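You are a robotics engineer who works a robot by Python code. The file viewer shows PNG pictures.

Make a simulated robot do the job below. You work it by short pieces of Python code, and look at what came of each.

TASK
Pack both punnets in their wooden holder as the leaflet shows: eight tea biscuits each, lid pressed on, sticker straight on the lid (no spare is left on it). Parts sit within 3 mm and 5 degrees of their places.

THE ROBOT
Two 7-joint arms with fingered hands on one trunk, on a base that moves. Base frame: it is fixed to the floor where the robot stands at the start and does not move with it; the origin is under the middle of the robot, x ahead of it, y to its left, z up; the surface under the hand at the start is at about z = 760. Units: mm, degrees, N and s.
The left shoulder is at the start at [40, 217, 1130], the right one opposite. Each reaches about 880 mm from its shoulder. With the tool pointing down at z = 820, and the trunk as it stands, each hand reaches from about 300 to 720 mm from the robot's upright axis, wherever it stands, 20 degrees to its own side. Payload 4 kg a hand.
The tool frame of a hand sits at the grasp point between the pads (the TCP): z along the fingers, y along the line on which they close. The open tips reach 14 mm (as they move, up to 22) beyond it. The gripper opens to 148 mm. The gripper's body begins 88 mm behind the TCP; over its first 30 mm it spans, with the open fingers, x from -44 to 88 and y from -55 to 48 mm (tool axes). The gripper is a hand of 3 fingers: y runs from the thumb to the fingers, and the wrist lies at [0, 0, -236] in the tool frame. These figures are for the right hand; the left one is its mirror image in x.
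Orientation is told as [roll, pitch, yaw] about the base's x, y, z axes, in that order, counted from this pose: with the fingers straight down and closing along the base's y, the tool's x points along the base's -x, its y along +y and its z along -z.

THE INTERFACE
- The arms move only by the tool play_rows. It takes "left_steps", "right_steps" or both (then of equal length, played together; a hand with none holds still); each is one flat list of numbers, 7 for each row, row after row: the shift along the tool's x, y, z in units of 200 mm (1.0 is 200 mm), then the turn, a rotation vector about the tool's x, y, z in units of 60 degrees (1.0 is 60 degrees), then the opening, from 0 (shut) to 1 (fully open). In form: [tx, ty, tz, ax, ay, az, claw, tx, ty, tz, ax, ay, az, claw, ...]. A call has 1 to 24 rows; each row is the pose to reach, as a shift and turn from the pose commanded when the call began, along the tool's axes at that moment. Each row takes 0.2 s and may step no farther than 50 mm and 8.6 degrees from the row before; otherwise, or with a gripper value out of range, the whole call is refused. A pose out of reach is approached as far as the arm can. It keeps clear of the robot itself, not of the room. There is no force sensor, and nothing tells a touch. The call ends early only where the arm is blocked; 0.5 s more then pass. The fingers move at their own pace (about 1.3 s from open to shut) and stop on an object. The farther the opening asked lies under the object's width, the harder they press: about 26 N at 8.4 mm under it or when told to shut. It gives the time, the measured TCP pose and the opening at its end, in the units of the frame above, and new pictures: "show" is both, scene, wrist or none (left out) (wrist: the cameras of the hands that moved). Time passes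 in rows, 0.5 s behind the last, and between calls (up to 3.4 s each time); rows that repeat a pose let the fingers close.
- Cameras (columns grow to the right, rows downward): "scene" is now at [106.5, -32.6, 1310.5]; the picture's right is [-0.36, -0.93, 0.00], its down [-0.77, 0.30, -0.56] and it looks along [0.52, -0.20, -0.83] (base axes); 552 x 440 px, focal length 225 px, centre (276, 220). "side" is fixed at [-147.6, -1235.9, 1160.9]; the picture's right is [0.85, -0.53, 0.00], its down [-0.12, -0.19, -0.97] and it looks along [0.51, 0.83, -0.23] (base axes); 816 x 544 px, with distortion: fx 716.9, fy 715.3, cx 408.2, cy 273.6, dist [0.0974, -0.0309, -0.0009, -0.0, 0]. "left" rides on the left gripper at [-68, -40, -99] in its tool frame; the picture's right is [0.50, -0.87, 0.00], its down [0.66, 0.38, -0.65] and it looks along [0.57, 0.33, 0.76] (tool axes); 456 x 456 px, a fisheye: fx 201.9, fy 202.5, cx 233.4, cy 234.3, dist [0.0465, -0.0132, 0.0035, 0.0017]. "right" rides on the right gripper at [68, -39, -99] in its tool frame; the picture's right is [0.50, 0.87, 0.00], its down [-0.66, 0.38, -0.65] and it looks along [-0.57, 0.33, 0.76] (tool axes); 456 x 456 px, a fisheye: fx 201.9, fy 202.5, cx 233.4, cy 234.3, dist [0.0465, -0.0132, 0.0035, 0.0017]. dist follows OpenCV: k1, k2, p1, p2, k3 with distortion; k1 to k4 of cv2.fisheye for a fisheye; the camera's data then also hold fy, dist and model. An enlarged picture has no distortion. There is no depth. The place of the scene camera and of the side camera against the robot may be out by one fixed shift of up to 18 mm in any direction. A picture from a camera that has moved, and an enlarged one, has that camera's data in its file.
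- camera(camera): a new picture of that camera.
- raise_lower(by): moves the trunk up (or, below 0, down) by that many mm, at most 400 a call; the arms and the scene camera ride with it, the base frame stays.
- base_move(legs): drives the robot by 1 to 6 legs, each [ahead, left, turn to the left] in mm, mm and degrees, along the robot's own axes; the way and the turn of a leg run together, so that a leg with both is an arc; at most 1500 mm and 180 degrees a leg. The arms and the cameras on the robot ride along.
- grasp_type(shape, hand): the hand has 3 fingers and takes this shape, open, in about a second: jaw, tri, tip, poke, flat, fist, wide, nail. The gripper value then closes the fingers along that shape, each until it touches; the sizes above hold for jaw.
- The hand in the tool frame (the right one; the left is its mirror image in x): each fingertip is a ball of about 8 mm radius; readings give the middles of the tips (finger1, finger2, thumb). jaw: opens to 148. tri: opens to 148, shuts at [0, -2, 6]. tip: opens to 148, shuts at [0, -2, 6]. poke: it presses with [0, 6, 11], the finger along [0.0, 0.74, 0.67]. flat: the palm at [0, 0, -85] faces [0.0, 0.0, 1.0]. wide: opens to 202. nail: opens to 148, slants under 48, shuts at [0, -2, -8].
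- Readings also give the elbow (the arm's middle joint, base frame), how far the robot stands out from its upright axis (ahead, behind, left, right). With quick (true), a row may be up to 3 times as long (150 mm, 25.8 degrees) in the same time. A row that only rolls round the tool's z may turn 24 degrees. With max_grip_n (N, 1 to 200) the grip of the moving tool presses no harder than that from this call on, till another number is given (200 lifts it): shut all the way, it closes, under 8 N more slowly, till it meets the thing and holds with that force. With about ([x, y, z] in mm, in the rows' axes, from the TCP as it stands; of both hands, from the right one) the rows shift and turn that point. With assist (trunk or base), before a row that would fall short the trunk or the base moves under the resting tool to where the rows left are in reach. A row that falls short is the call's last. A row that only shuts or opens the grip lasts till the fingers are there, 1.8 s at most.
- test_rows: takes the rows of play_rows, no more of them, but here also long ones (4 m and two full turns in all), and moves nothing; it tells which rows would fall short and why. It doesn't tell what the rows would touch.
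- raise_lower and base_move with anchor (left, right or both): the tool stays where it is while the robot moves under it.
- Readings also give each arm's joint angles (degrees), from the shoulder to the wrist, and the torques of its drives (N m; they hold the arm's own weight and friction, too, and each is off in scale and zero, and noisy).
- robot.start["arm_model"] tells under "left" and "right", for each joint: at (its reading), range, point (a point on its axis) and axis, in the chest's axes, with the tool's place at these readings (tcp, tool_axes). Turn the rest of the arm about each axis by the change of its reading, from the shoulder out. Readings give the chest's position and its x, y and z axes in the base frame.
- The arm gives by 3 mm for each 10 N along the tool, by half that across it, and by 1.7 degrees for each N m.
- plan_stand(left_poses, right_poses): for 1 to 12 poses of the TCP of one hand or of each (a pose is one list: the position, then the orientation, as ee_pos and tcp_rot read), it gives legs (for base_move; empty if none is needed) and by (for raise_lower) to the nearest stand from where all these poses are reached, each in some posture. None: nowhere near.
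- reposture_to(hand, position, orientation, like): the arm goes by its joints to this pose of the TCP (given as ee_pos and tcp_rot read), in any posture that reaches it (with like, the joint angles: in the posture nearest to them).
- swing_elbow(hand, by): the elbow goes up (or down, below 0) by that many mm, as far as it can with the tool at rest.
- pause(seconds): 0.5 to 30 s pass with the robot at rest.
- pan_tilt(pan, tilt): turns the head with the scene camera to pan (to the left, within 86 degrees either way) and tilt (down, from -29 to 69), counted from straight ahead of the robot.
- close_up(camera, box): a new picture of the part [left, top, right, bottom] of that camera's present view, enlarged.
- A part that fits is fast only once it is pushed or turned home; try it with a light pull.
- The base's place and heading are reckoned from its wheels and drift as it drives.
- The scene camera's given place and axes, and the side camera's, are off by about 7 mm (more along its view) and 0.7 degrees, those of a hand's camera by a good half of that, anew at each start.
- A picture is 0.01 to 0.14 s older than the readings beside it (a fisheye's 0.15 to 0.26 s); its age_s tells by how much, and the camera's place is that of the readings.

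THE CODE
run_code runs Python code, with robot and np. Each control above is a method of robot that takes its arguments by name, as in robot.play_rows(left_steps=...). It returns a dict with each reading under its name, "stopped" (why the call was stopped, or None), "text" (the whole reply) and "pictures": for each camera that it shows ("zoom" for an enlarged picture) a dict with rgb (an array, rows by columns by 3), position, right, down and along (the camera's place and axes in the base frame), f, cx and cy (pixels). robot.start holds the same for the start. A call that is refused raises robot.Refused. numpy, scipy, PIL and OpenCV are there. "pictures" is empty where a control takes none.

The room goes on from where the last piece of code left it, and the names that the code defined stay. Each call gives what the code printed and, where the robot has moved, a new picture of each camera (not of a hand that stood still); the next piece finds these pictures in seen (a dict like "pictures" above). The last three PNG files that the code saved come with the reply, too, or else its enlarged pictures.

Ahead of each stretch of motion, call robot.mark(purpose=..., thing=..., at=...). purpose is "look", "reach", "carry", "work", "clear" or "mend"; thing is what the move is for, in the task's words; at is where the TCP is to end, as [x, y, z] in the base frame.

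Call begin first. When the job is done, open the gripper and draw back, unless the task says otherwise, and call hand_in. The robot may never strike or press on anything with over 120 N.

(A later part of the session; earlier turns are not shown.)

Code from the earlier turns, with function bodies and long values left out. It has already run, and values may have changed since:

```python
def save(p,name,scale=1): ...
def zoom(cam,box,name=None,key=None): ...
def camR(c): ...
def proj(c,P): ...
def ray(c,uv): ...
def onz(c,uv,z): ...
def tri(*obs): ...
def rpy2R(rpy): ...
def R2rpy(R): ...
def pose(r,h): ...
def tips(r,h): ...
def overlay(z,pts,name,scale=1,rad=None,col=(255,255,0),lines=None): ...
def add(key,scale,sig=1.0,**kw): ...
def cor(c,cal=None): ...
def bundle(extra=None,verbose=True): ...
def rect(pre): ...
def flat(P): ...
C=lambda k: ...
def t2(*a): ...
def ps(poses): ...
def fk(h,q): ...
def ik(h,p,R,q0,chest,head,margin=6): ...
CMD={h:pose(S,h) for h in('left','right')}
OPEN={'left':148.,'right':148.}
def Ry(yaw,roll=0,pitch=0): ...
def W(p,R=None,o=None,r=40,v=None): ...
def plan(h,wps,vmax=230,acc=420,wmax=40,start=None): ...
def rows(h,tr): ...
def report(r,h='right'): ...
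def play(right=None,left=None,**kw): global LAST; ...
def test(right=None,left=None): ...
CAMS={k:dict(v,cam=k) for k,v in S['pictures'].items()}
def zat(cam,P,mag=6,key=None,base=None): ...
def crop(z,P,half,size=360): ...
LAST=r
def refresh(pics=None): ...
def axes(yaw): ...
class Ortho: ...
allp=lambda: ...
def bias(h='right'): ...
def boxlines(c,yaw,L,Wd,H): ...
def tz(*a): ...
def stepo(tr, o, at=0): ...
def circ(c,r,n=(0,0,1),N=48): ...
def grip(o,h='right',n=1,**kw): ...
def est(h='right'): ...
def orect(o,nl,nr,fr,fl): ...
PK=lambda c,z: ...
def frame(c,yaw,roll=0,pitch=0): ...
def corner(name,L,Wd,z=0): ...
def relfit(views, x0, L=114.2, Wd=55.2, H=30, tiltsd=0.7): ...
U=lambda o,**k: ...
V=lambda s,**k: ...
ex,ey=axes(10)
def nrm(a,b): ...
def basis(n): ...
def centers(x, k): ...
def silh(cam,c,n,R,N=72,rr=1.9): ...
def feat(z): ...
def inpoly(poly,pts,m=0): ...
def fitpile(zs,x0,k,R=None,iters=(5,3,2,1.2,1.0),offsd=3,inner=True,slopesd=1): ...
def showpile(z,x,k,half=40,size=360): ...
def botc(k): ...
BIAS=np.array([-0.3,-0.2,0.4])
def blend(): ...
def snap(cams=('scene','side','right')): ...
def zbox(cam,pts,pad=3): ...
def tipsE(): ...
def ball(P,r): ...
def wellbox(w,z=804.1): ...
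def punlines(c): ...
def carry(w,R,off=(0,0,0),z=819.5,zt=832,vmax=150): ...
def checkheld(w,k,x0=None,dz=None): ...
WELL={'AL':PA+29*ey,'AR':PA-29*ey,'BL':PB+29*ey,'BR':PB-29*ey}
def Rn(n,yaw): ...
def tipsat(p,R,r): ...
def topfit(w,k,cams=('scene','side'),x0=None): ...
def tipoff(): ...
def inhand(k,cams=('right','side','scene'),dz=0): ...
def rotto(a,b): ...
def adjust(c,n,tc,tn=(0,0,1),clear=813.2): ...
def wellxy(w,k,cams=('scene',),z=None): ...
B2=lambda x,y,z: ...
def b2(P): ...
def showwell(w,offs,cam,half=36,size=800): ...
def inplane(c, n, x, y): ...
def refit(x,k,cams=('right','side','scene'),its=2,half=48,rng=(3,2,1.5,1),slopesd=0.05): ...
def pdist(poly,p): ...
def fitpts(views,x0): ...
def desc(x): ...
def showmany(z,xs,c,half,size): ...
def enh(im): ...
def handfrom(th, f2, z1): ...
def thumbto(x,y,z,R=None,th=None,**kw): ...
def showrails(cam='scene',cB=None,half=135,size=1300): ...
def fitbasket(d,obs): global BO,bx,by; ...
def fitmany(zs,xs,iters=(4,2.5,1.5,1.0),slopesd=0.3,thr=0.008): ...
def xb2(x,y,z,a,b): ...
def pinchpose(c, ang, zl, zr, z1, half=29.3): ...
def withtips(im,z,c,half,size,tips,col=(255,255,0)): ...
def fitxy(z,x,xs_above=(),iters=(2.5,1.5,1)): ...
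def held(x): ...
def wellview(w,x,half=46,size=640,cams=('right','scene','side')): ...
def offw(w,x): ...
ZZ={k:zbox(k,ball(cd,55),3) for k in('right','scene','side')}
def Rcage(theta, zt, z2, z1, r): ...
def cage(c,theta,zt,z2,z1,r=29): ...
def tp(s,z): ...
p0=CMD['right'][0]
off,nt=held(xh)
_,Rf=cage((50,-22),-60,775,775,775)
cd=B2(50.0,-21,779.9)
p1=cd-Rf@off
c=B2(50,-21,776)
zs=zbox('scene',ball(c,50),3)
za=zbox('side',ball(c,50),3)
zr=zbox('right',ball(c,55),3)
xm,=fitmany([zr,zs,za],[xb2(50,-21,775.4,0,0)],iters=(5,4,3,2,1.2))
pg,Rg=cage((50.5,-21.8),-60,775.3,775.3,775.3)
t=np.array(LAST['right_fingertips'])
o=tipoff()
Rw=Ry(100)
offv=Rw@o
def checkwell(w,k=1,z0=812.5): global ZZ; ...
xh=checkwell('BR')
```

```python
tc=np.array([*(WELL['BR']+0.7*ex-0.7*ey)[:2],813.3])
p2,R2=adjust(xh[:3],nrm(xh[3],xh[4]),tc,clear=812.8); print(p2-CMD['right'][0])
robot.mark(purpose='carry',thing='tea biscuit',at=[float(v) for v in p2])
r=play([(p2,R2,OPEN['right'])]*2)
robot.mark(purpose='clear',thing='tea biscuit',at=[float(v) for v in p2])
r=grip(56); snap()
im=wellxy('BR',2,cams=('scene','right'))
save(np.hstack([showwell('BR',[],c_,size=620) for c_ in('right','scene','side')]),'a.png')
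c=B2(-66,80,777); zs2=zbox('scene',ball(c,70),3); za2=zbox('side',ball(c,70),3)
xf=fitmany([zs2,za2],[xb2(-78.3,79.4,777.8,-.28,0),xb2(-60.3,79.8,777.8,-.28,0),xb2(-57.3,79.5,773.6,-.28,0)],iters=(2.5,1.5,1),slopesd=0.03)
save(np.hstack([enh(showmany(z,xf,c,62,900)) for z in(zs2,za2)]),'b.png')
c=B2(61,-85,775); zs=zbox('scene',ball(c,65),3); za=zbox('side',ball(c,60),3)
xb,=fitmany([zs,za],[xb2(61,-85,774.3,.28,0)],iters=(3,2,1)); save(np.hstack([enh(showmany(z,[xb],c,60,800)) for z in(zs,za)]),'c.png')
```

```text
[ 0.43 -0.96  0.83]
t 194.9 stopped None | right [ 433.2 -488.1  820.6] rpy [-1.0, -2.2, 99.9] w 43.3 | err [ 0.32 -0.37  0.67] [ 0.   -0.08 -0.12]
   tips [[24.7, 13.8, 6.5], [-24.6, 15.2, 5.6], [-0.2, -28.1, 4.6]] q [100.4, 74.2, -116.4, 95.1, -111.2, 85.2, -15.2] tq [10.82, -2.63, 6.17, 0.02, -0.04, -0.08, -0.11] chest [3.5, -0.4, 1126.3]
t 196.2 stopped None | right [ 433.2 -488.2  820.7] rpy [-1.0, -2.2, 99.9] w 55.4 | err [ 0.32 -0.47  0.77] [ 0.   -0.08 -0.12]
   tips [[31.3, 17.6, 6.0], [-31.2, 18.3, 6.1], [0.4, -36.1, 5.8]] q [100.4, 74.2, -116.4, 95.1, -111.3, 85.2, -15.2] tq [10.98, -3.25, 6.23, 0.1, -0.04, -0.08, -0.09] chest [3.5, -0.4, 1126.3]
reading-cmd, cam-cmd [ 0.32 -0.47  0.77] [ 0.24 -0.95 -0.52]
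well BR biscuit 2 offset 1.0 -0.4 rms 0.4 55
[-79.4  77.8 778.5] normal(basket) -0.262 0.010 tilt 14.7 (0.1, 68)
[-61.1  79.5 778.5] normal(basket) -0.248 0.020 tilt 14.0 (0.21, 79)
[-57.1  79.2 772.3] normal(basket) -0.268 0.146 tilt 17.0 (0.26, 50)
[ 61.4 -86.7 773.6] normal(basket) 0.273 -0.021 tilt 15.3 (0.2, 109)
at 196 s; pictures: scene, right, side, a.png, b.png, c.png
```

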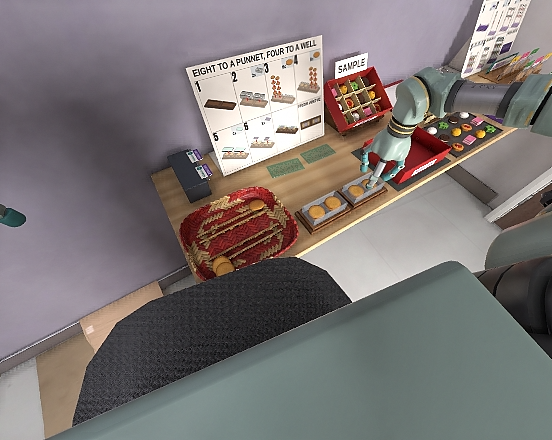

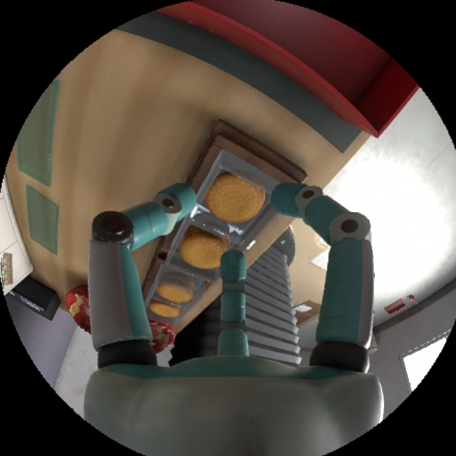

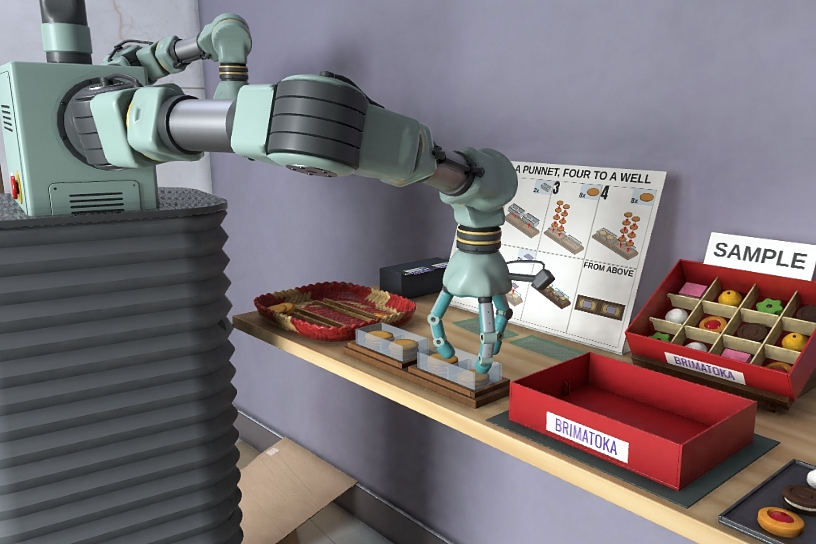

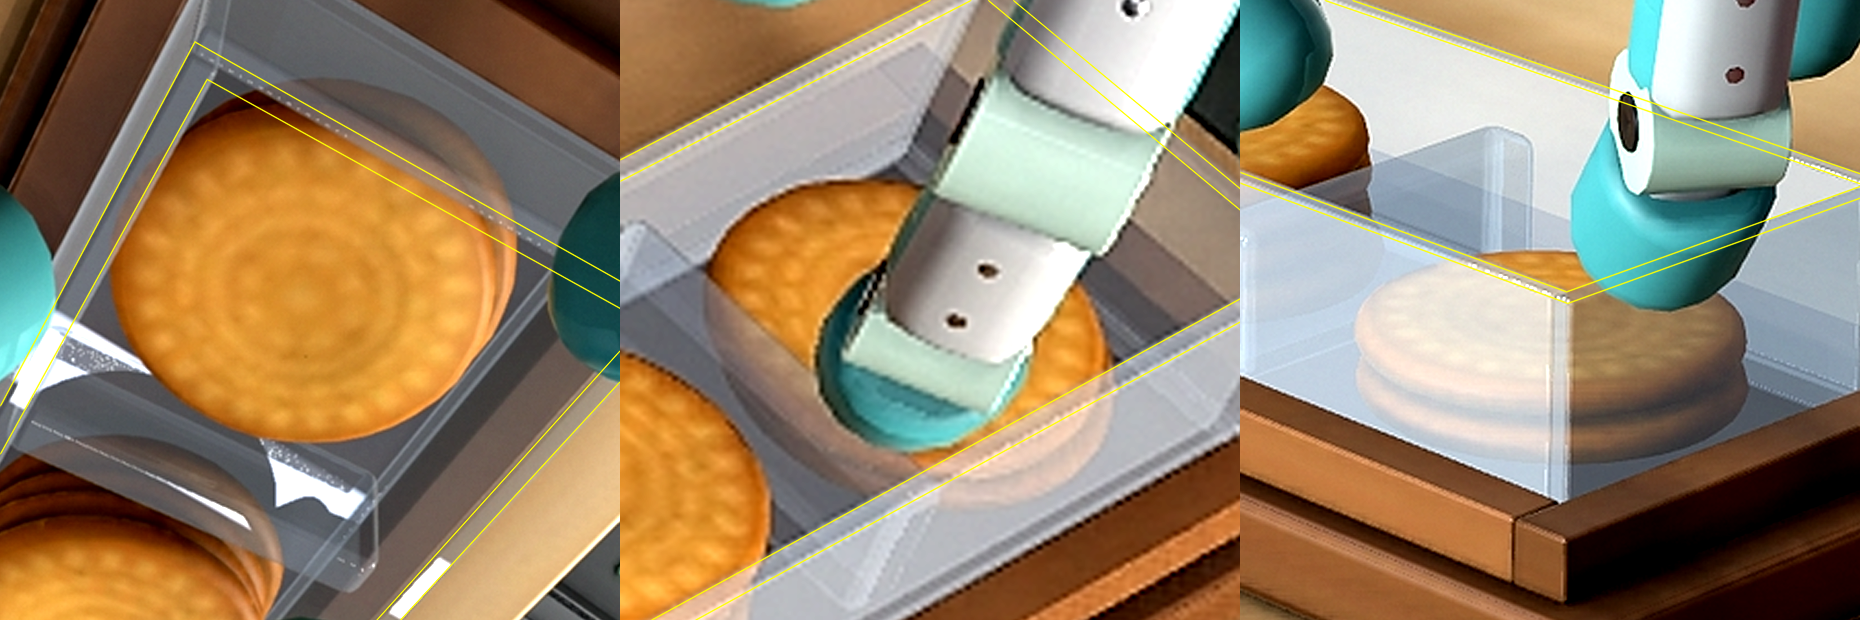

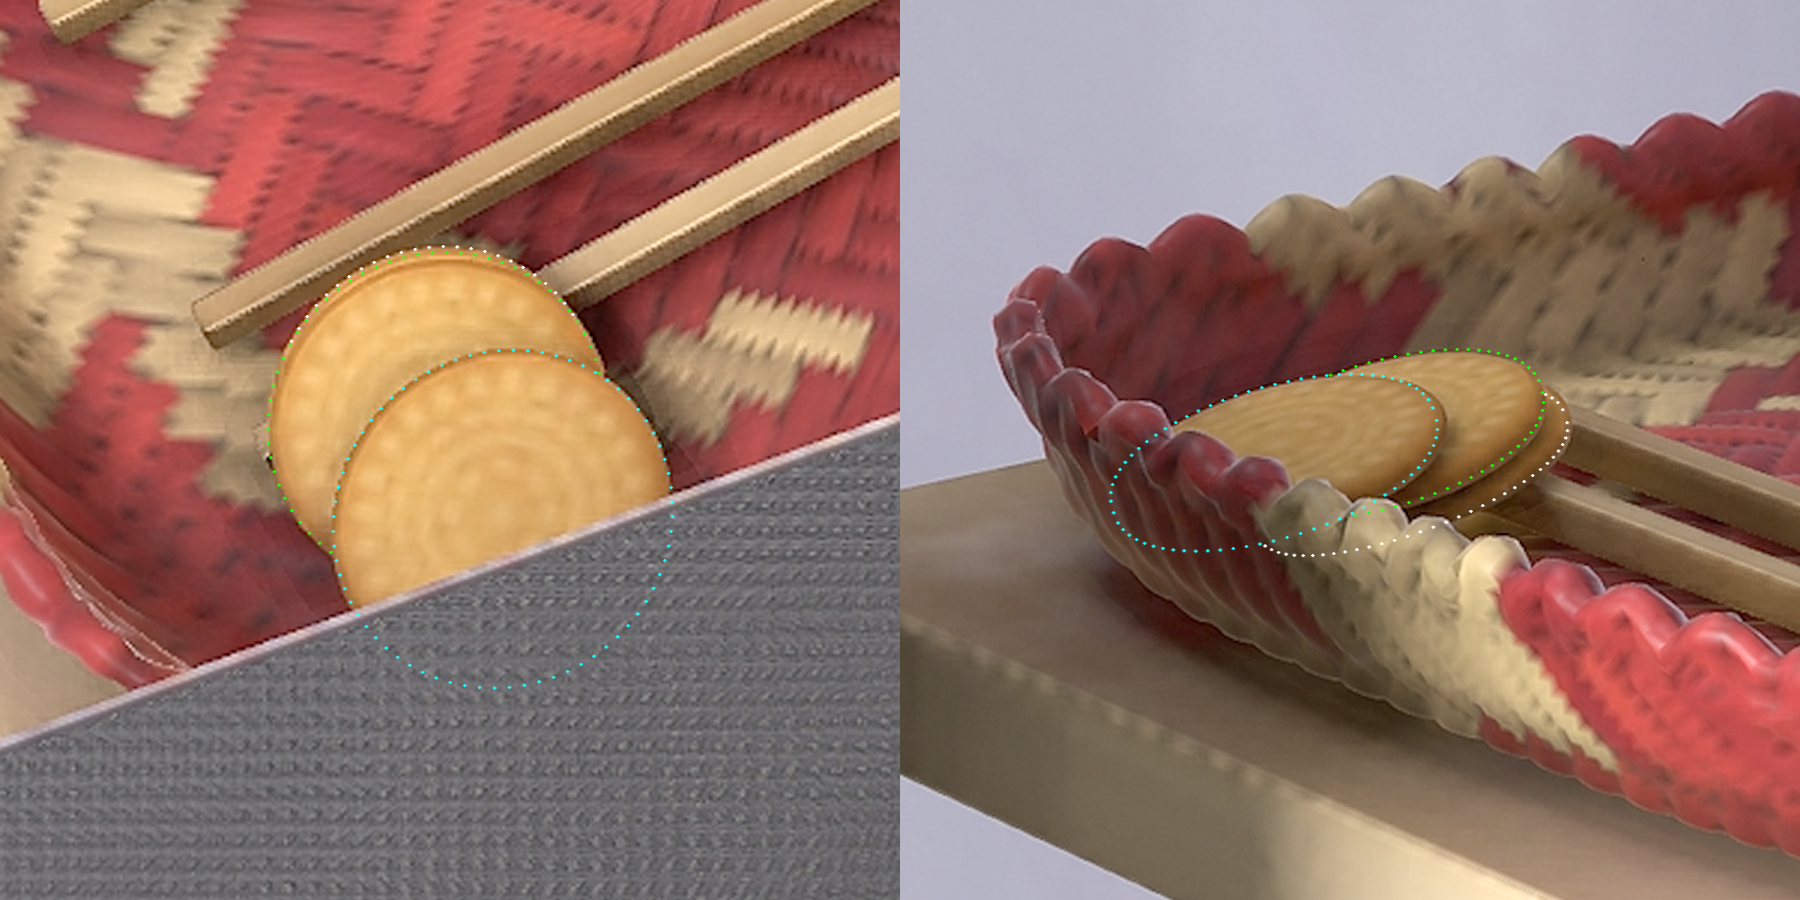

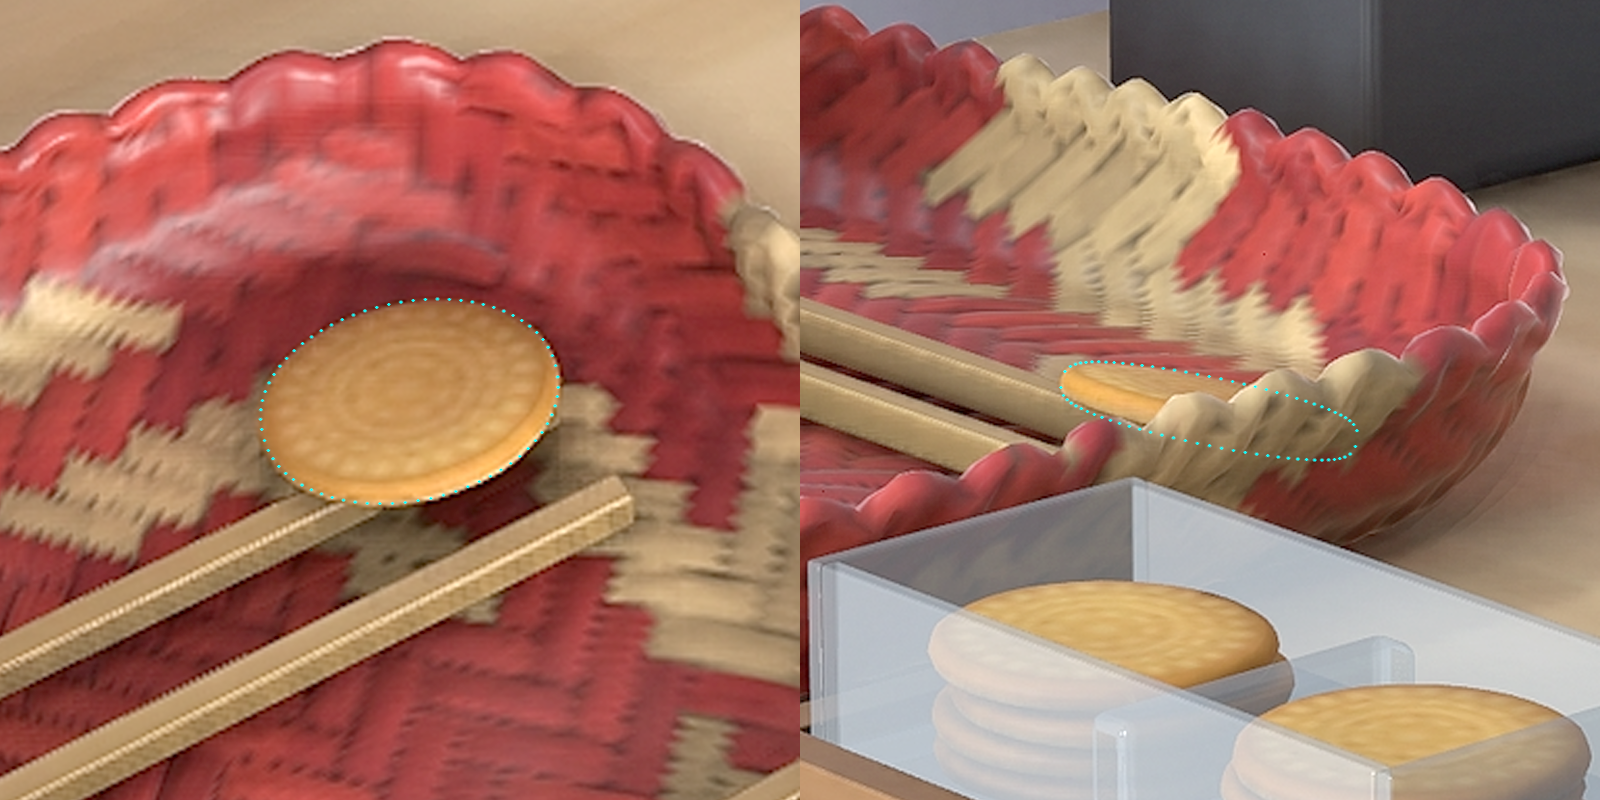

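```python
ow=128; rw=ow/2+8
Rq,_=Rcage(0,784.5,776.5,782,rw); F2=np.array([-rw*.866,rw*.5,6])
def f2to(x,y,z,R=None,**kw): R=Rq if R is None else R; return W(B2(x,y,z)-R@F2-BIAS,R,**kw)
p0=CMD['right'][0]
wps=[W(p0+[0,0,18],r=14,v=80),f2to(-63,108,826,r=20),f2to(-63,111,799,v=60)]
tr=stepo(plan('right',wps,vmax=210,acc=380),ow,at=3)
test(tr+plan('right',[f2to(-63,111,776.5),f2to(-63,50,776.5)],start=tr[-1]))
print(b2(tipsat(tr[-1][0]+BIAS,Rq,rw)))
robot.mark(purpose='reach',thing='tea biscuits',at=[float(v) for v in tr[-1][0]])
r=play(tr); snap()
print(b2(tipsE()),LAST['right_fingertips'])
c=B2(-64,92,790); zs=zbox('scene',ball(c,70),3); za=zbox('side',ball(c,70),3); zr=zbox('right',ball(c,70),3)
save(np.hstack([withtips(withtips(enh(showmany(z,xf,c,58,640)),z,c,58,640,tipsE()),z,c,58,640,[B2(-63,111,776.5)],(255,255,255)) for z in(zr,zs,za)]),'a.png')
```

```text
22 rows: every row is in reach
right fingertips at the last pose, as now bent (base frame): [[381.0, -116.0, 781.0], [370.0, -55.0, 778.0], [429.0, -76.0, 782.0]]
[[-63.13 -13.58 804.49]
 [-63.   111.   799.  ]
 [ 44.81  48.82 806.98]]
t 200.7 stopped None | right [382.3 -22.2 809. ] rpy [-2.7, 2.6, 99.9] w 125.3 | err [ 0.02  0.07 -0.08] [-0.09  0.07 -0.37]
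   tips [[62.3, 36.5, 6.4], [-62.5, 36.0, 6.1], [-0.2, -72.0, 6.0]] q [90.2, 14.8, -106.3, 117.8, -128.5, 93.7, 66.3] tq [16.11, 0.19, 5.65, 1.13, -0.17, -0.09, -0.12] chest [5.1, 1.0, 1125.7]
reading-cmd, cam-cmd [ 0.02  0.07 -0.08] [0.76 0.23 0.24]
[[-63.44 -13.23 804.02]
 [-62.2  111.45 798.58]
 [ 45.29  48.8  806.7 ]] [[62.3, 36.5, 6.4], [-62.5, 36.0, 6.1], [-0.2, -72.0, 6.0]]
at 201 s; pictures: scene, right, side, a.png
```

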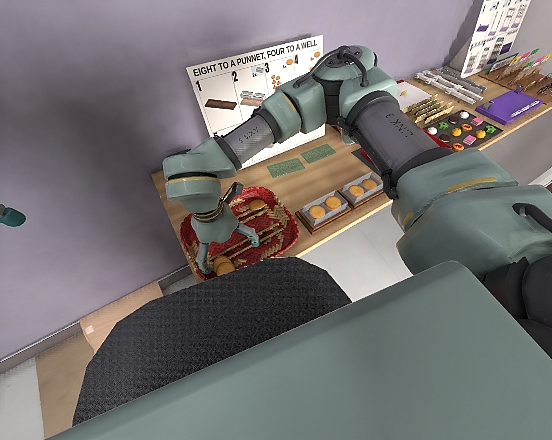

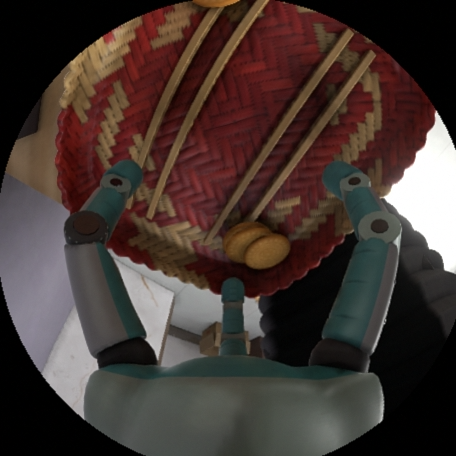

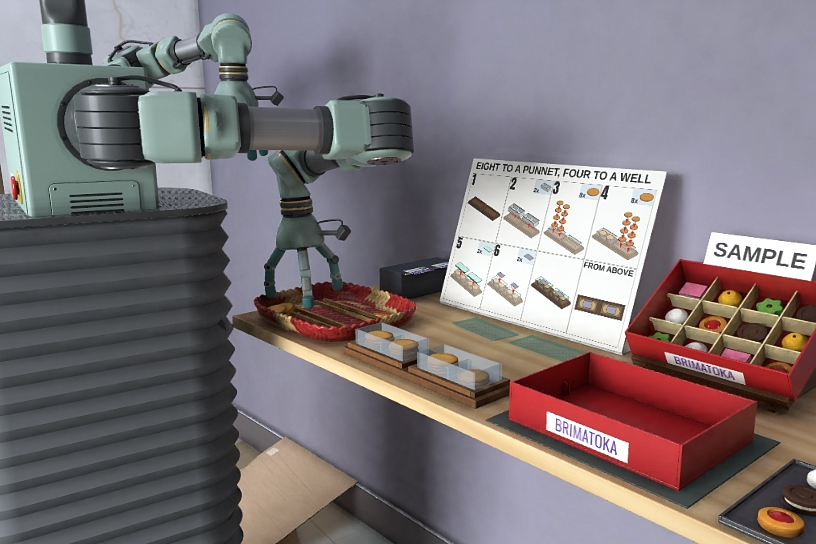

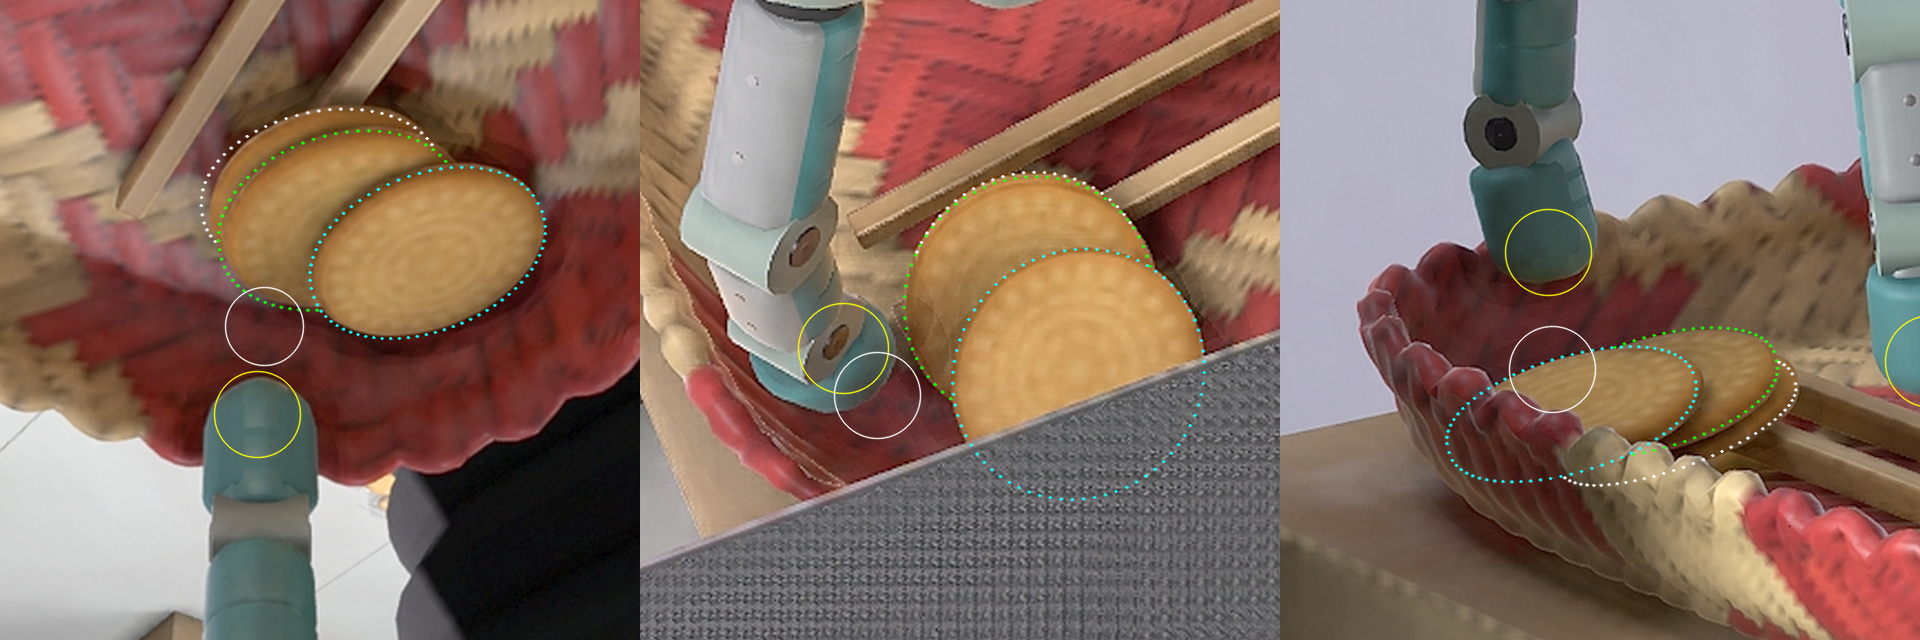

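```python
wps=[f2to(-63,110.7,786,r=3,v=35),f2to(-63,109.6,776.0,r=1.5,v=25),f2to(-63,63,776.0,v=35)]
robot.mark(purpose='work',thing='tea biscuits',at=[float(v) for v in wps[-1]['p']])
r=play(plan('right',wps,vmax=60,acc=150)); snap()
print(b2(tipsE()))
c=B2(-60,35,778); zs=zbox('scene',ball(c,70),3); za=zbox('side',ball(c,70),3); zr=zbox('right',ball(c,70),3)
dr,ds_,da_=[crop(z,c,55,660) for z in(zr,zs,za)]
save(np.hstack([withtips(enh(crop(z,c,55,660)['rgb']),z,c,55,660,tipsE()) for z in(zr,zs,za)]),'a.png')
im,dB=showrails(size=900); save(im,'b.png')
```

```text
t 203.6 stopped None | right [391.5 -69.8 786.3] rpy [-2.7, 2.6, 100.0] w 125.3 | err [ 0.62 -0.31  0.22] [-0.09  0.07 -0.27]
   tips [[62.3, 36.5, 6.4], [-62.5, 36.0, 6.1], [-0.2, -72.0, 6.0]] q [88.7, 22.2, -109.4, 120.0, -131.3, 90.7, 63.5] tq [16.13, 0.2, 5.56, 0.91, -0.1, -0.05, -0.16] chest [5.1, 0.8, 1125.7]
reading-cmd, cam-cmd [ 0.62 -0.31  0.22] [-0.38 -0.45  0.71]
[[-63.63 -61.57 781.18]
 [-62.49  63.12 775.91]
 [ 45.05   0.56 783.98]]
at 204 s; pictures: scene, right, side, a.png, b.png
```

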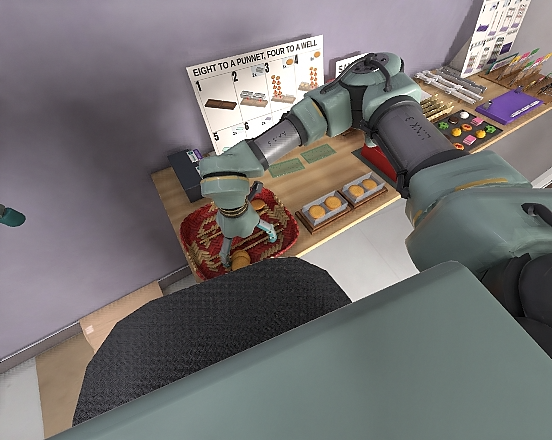

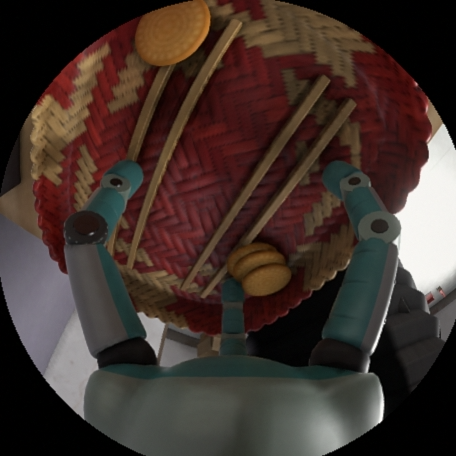

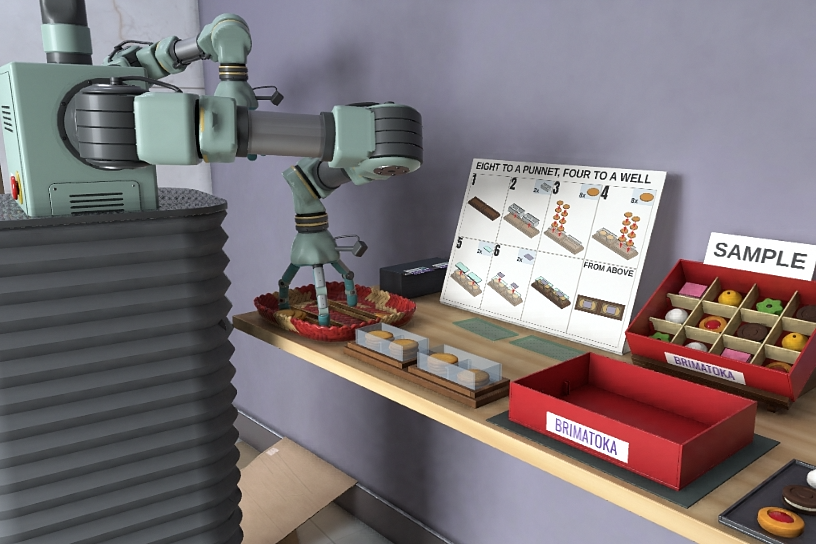

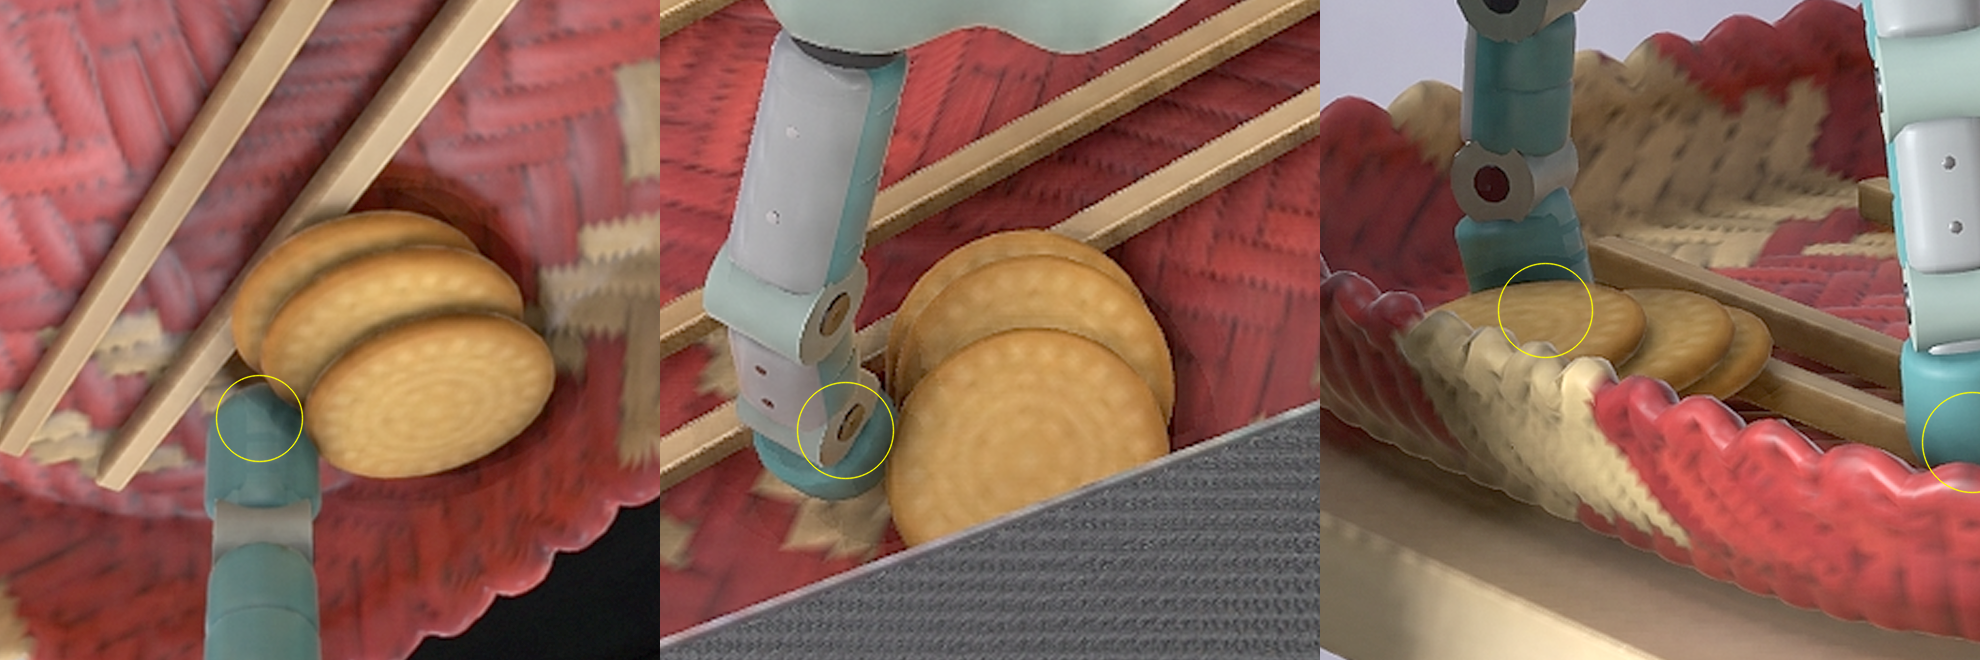

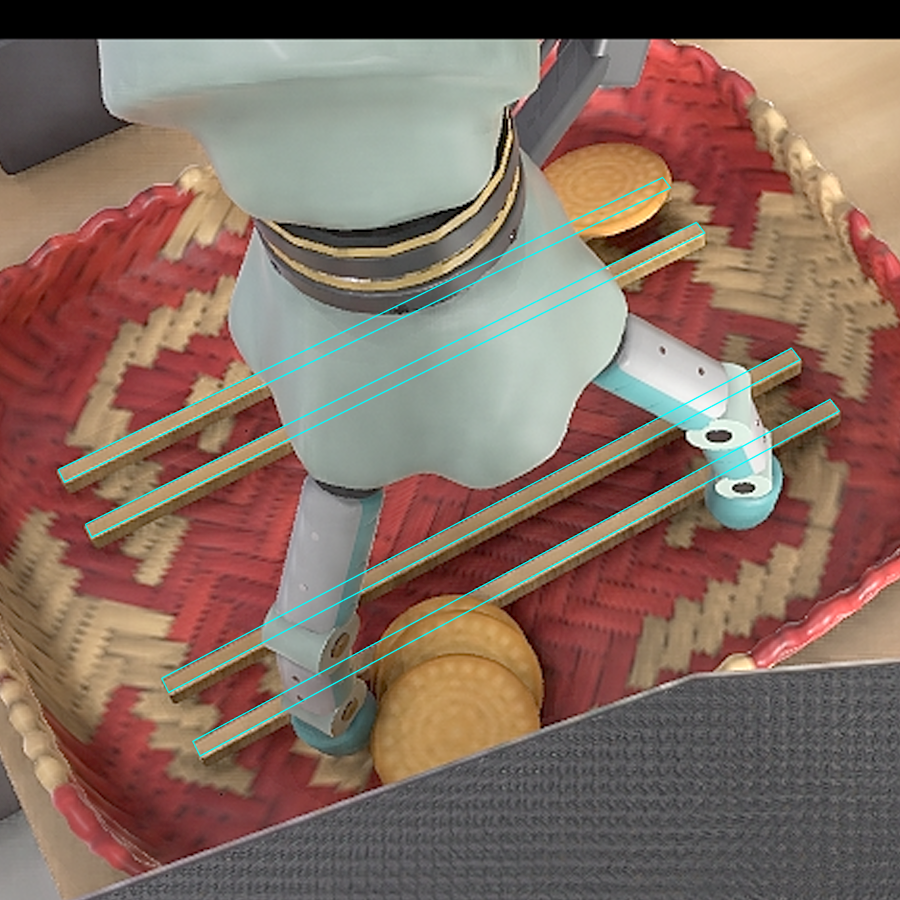

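```python
ft,e=fitpts([(dr,[(305,418),(325,370),(390,325),(470,311),(530,328),(554,375),(530,425),(460,467),(385,478),(325,458)]),(ds_,[(226,480),(240,410),(290,352),(365,327),(440,348),(495,405),(508,450),(232,520)]),(da_,[(120,310),(170,290),(240,280),(300,290),(326,320),(315,355)])],xb2(-83,41,777,-.22,0)); print(desc(ft),e)
fm,e=fitpts([(dr,[(260,358),(275,310),(330,267),(410,246),(480,255),(518,290),(275,388)]),(ds_,[(250,330),(290,275),(370,255),(440,278),(495,335),(513,400)]),(da_,[(330,289),(380,295),(412,320),(400,360),(365,385)])],xb2(-68,35,776,-.22,0)); print(desc(fm),e)
fb,e=fitpts([(dr,[(232,320),(250,270),(310,225),(390,209),(450,222),(475,245),(245,360)]),(ds_,[(228,345),(255,280),(310,240),(365,229),(430,245),(478,290)]),(da_,[(420,308),(445,322),(452,345),(435,378),(410,395)])],xb2(-62,35,772,-.22,0)); print(desc(fb),e)
xf=fitmany([zr,zs,za],[ft,fm,fb],iters=(1.5,1),slopesd=0.05)
save(np.hstack([withtips(enh(showmany(z,xf,c,55,660)),z,c,55,660,tipsE()) for z in(zr,zs,za)]),'a.png')
print({k:LAST[k] for k in LAST if 'stand' in k or 'out' in k or 'elbow' in k}); print(LAST['text'][:1500])
```

```text
[-84.4  40.6 778.3] normal(basket) -0.207 -0.009 tilt 11.7 0.28942671581048524
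[-71.5  33.5 775.7] normal(basket) -0.222 0.036 tilt 12.6 0.5473490353078444
[-65.   32.3 772.8] normal(basket) -0.196 0.011 tilt 11.1 0.2650782370832434
[-84.8  40.7 778.7] normal(basket) -0.209 0.004 tilt 11.8 (0.19, 134)
[-72.2  33.1 775.4] normal(basket) -0.235 0.085 tilt 14.0 (0.17, 95)
[-65.7  32.5 774. ] normal(basket) -0.139 0.004 tilt 7.9 (0.15, 90)
{'left_elbow': [216.0, 525.5, 1223.6], 'right_elbow': [389.3, -330.6, 1104.5], "right joints allow a turn about the tool's z of": [140.0, -260.0], 'stands out': [473.0, 276.0, 593.0, 394.0]}
t: 203.6
left_ee_pos: [378.1, 302.8, 1054.8]
left_tcp_rot: [0.0, 0.1, 0.0]
left_width: 147.7
left_shape: jaw
left_fingertips: [[-70.7, 41.8, 5.6], [70.7, 41.3, 5.5], [-0.5, -81.7, 5.5]]
left_joint angles: [120.8, 61.3, -95.6, 119.8, -111.1, 126.2, -74.5]
left_joint torques: [11.06, -3.76, 6.3, -2.54, -0.14, 0.02, 0.02]
left_elbow: [216.0, 525.5, 1223.6]
right_ee_pos: [391.5, -69.8, 786.3]
right_tcp_rot: [-2.7, 2.6, 100.0]
right_width: 125.3
right_shape: jaw
right_fingertips: [[62.3, 36.5, 6.4], [-62.5, 36.0, 6.1], [-0.2, -72.0, 6.0]]
right_joint angles: [88.7, 22.2, -109.4, 120.0, -131.3, 90.7, 63.5]
right_joint torques: [16.13, 0.2, 5.56, 0.91, -0.1, -0.05, -0.16]
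right_elbow: [389.3, -330.6, 1104.5]
right joints allow a turn about the tool's z of: [140.0, -260.0]
trunk travel left (down, up): [-293.0, 213.0]
robot x, y, heading: [2.5, -3.6, 0.1]
stands out: [473.0, 276.0, 593.0, 394.0]
chest position: [5.1, 0.8, 1125.7]
chest axes: [[1.0, 0.0001, -0.0042], [-0.0001, 1.0, -0.0013], [0.0042, 0.0013, 1.0]]
head pan, tilt: [-21.0, 55.5]
at 204 s; pictures: a.png
```

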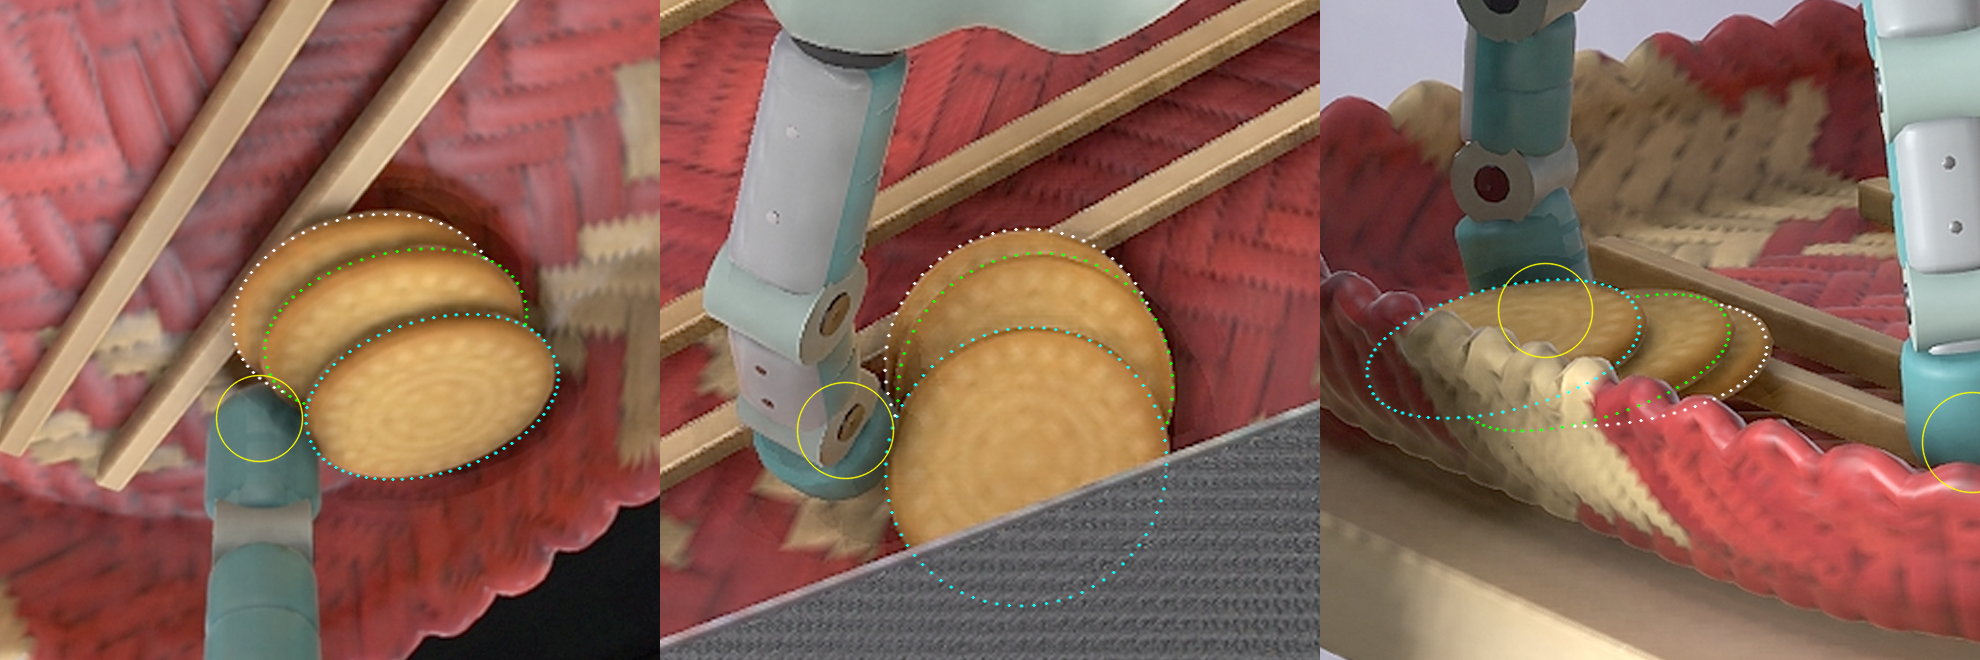

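```python
def pinch2(c,ang,z2,z1,zt,half=28.3):
    # pinch between the two fingers; ang: direction from the centre to finger2; zt: thumb height
    e=np.array([np.cos(np.radians(ang)),np.sin(np.radians(ang))]); h=np.sqrt(half**2-((z2-z1)/2)**2)
    f2=B2(*(np.array(c)+h*e),z2); f1=B2(*(np.array(c)-h*e),z1)
    L=2*half; r=L/np.sqrt(3); X=(f1-f2)/L; a=np.cross([0,0,1.],X); a/=np.linalg.norm(a); b=np.cross(X,a); m=(f1+f2)/2
    s=(zt-m[2])/(1.5*r*b[2]); th=m+1.5*r*(np.sqrt(1-s*s)*a+s*b); c_=(th+f1+f2)/3; Y=(c_-th)/r; R=np.stack([X,Y,np.cross(X,Y)],1)
    return c_-6*R[:,2],R,r
pg,Rg,rg=pinch2((-85,16),90,778.3,778.3,786.5); print(b2(tipsat(pg,Rg,37)))
hov=pg+[0,0,19]
tr=plan('right',[f2to(-66,39,776.0,v=35)],vmax=60,acc=150)
tr2=plan('right',[f2to(-65,43,783,r=4,v=50),f2to(-65,46,806,r=10,v=80),W(hov+[0,0,8]-BIAS,Rg,r=6),W(hov-BIAS,v=40)],vmax=100,acc=250,start=tr[-1])
tr2=[(p,R,ow if i<4 else 58) for i,(p,R,_) in enumerate(tr2)]
test(tr+tr2+[(pg-BIAS,Rg,58)])
for p,R,o in tr2: print(b2(tipsat(p+BIAS,R,o/2+8)).round(0).tolist(),round(o))
sc,sd=cor(CAMS['scene']),cor(CAMS['side'])
for uv in[(200,262),(240,258),(300,258),(330,275),(350,300)]:
    print([onz(sc,np.array(uv,float),z_).round(0).tolist() for z_ in(1020,1040,1060)])
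print(proj(sd,np.array([[230,-60,1040.],[250,-60,1040.],[230,-150,1040.],[230,50,1040.]])))
```

```text
[[-87.13 -16.04 777.94]
 [-87.13  48.04 777.94]
 [-32.41  16.   787.22]]
14 rows: every row is in reach
right fingertips at the last pose, as now bent (base frame): [[324.0, -130.0, 774.0], [301.0, -8.0, 775.0], [417.0, -50.0, 793.0]]
[[-66.0, -84.0, 785.0], [-66.0, 41.0, 779.0], [42.0, -21.0, 787.0]] 128
[[-65.0, -81.0, 794.0], [-65.0, 44.0, 788.0], [43.0, -18.0, 796.0]] 128
[[-66.0, -78.0, 807.0], [-66.0, 46.0, 802.0], [42.0, -16.0, 810.0]] 128
[[-77.0, -69.0, 809.0], [-77.0, 56.0, 805.0], [31.0, -6.0, 816.0]] 128
[[-73.0, -27.0, 807.0], [-73.0, 37.0, 806.0], [-18.0, 5.0, 814.0]] 58
[[-83.0, -19.0, 805.0], [-83.0, 45.0, 805.0], [-28.0, 13.0, 814.0]] 58
[[-87.0, -16.0, 801.0], [-87.0, 48.0, 801.0], [-32.0, 16.0, 810.0]] 58
[[-87.0, -16.0, 797.0], [-87.0, 48.0, 797.0], [-32.0, 16.0, 806.0]] 58
[[244.0, 8.0, 1020.0], [233.0, 5.0, 1040.0], [222.0, 1.0, 1060.0]]
[[230.0, -43.0, 1020.0], [220.0, -42.0, 1040.0], [210.0, -42.0, 1060.0]]
[[200.0, -117.0, 1020.0], [193.0, -112.0, 1040.0], [185.0, -106.0, 1060.0]]
[[165.0, -143.0, 1020.0], [160.0, -135.0, 1040.0], [155.0, -128.0, 1060.0]]
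[[128.0, -150.0, 1020.0], [126.0, -142.0, 1040.0], [124.0, -134.0, 1060.0]]
[[224.52 176.35]
 [236.34 175.77]
 [243.14 181.22]
 [204.6  171.13]]
at 204 s; pictures: scene, side
```

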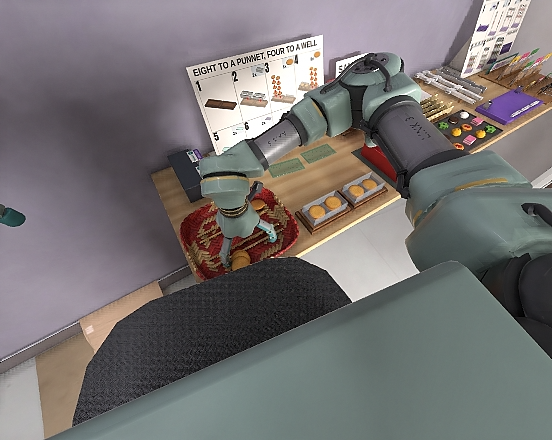

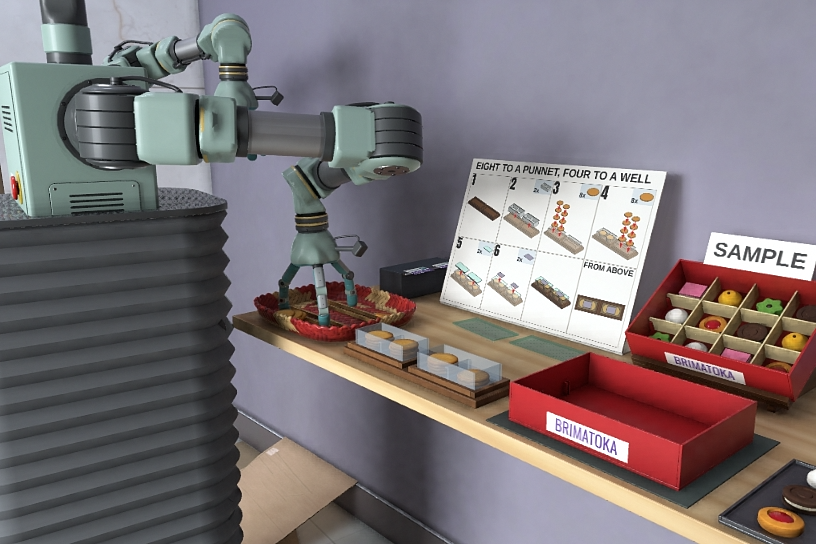

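```python
robot.mark(purpose='work',thing='tea biscuits',at=[float(v) for v in tr[-1][0]])
r=play(tr)
robot.mark(purpose='reach',thing='tea biscuit',at=[float(v) for v in pg])
r=play(tr2); snap()
print(b2(tipsE()))
c=B2(-74,12,778); zs=zbox('scene',ball(c,70),3); za=zbox('side',ball(c,70),3); zr=zbox('right',ball(c,70),3)
dr,ds_,da_=[crop(z,c,50,660) for z in(zr,zs,za)]
save(np.hstack([withtips(enh(crop(z,c,50,660)['rgb']),z,c,50,660,tipsE()) for z in(zr,zs,za)]),'a.png')
```

```text
t 205.1 stopped None | right [393.4 -93.2 786.3] rpy [-2.7, 2.6, 100.0] w 125.3 | err [1.17 0.44 0.22] [-0.09  0.07 -0.27]
   tips [[62.3, 36.5, 6.4], [-62.5, 36.0, 6.1], [-0.2, -72.0, 6.0]] q [89.1, 26.0, -110.2, 121.6, -131.6, 89.9, 61.7] tq [16.31, 0.13, 5.14, 1.45, -0.11, -0.01, -0.14] chest [5.1, 0.6, 1125.7]
t 207.4 stopped None | right [346.2 -63.  805.4] rpy [-9.5, -0.2, 100.3] w 63.7 | err [-0.19 -0.64 -0.15] [ 0.17  0.16 -0.02]
   tips [[29.1, 16.3, 4.7], [-31.4, 18.5, 4.8], [-0.3, -42.9, 5.4]] q [90.1, 21.9, -109.9, 134.9, -142.0, 93.9, 78.3] tq [14.52, 0.18, 4.93, 1.56, -0.24, -0.09, -0.11] chest [4.9, 1.2, 1123.5]
reading-cmd, cam-cmd [-0.19 -0.64 -0.15] [ 0.57 -0.86  1.01]
[[-84.97 -13.48 798.58]
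 [-87.07  47.02 798.26]
 [-26.44  15.84 807.71]]
at 207 s; pictures: scene, right, side, a.png
```

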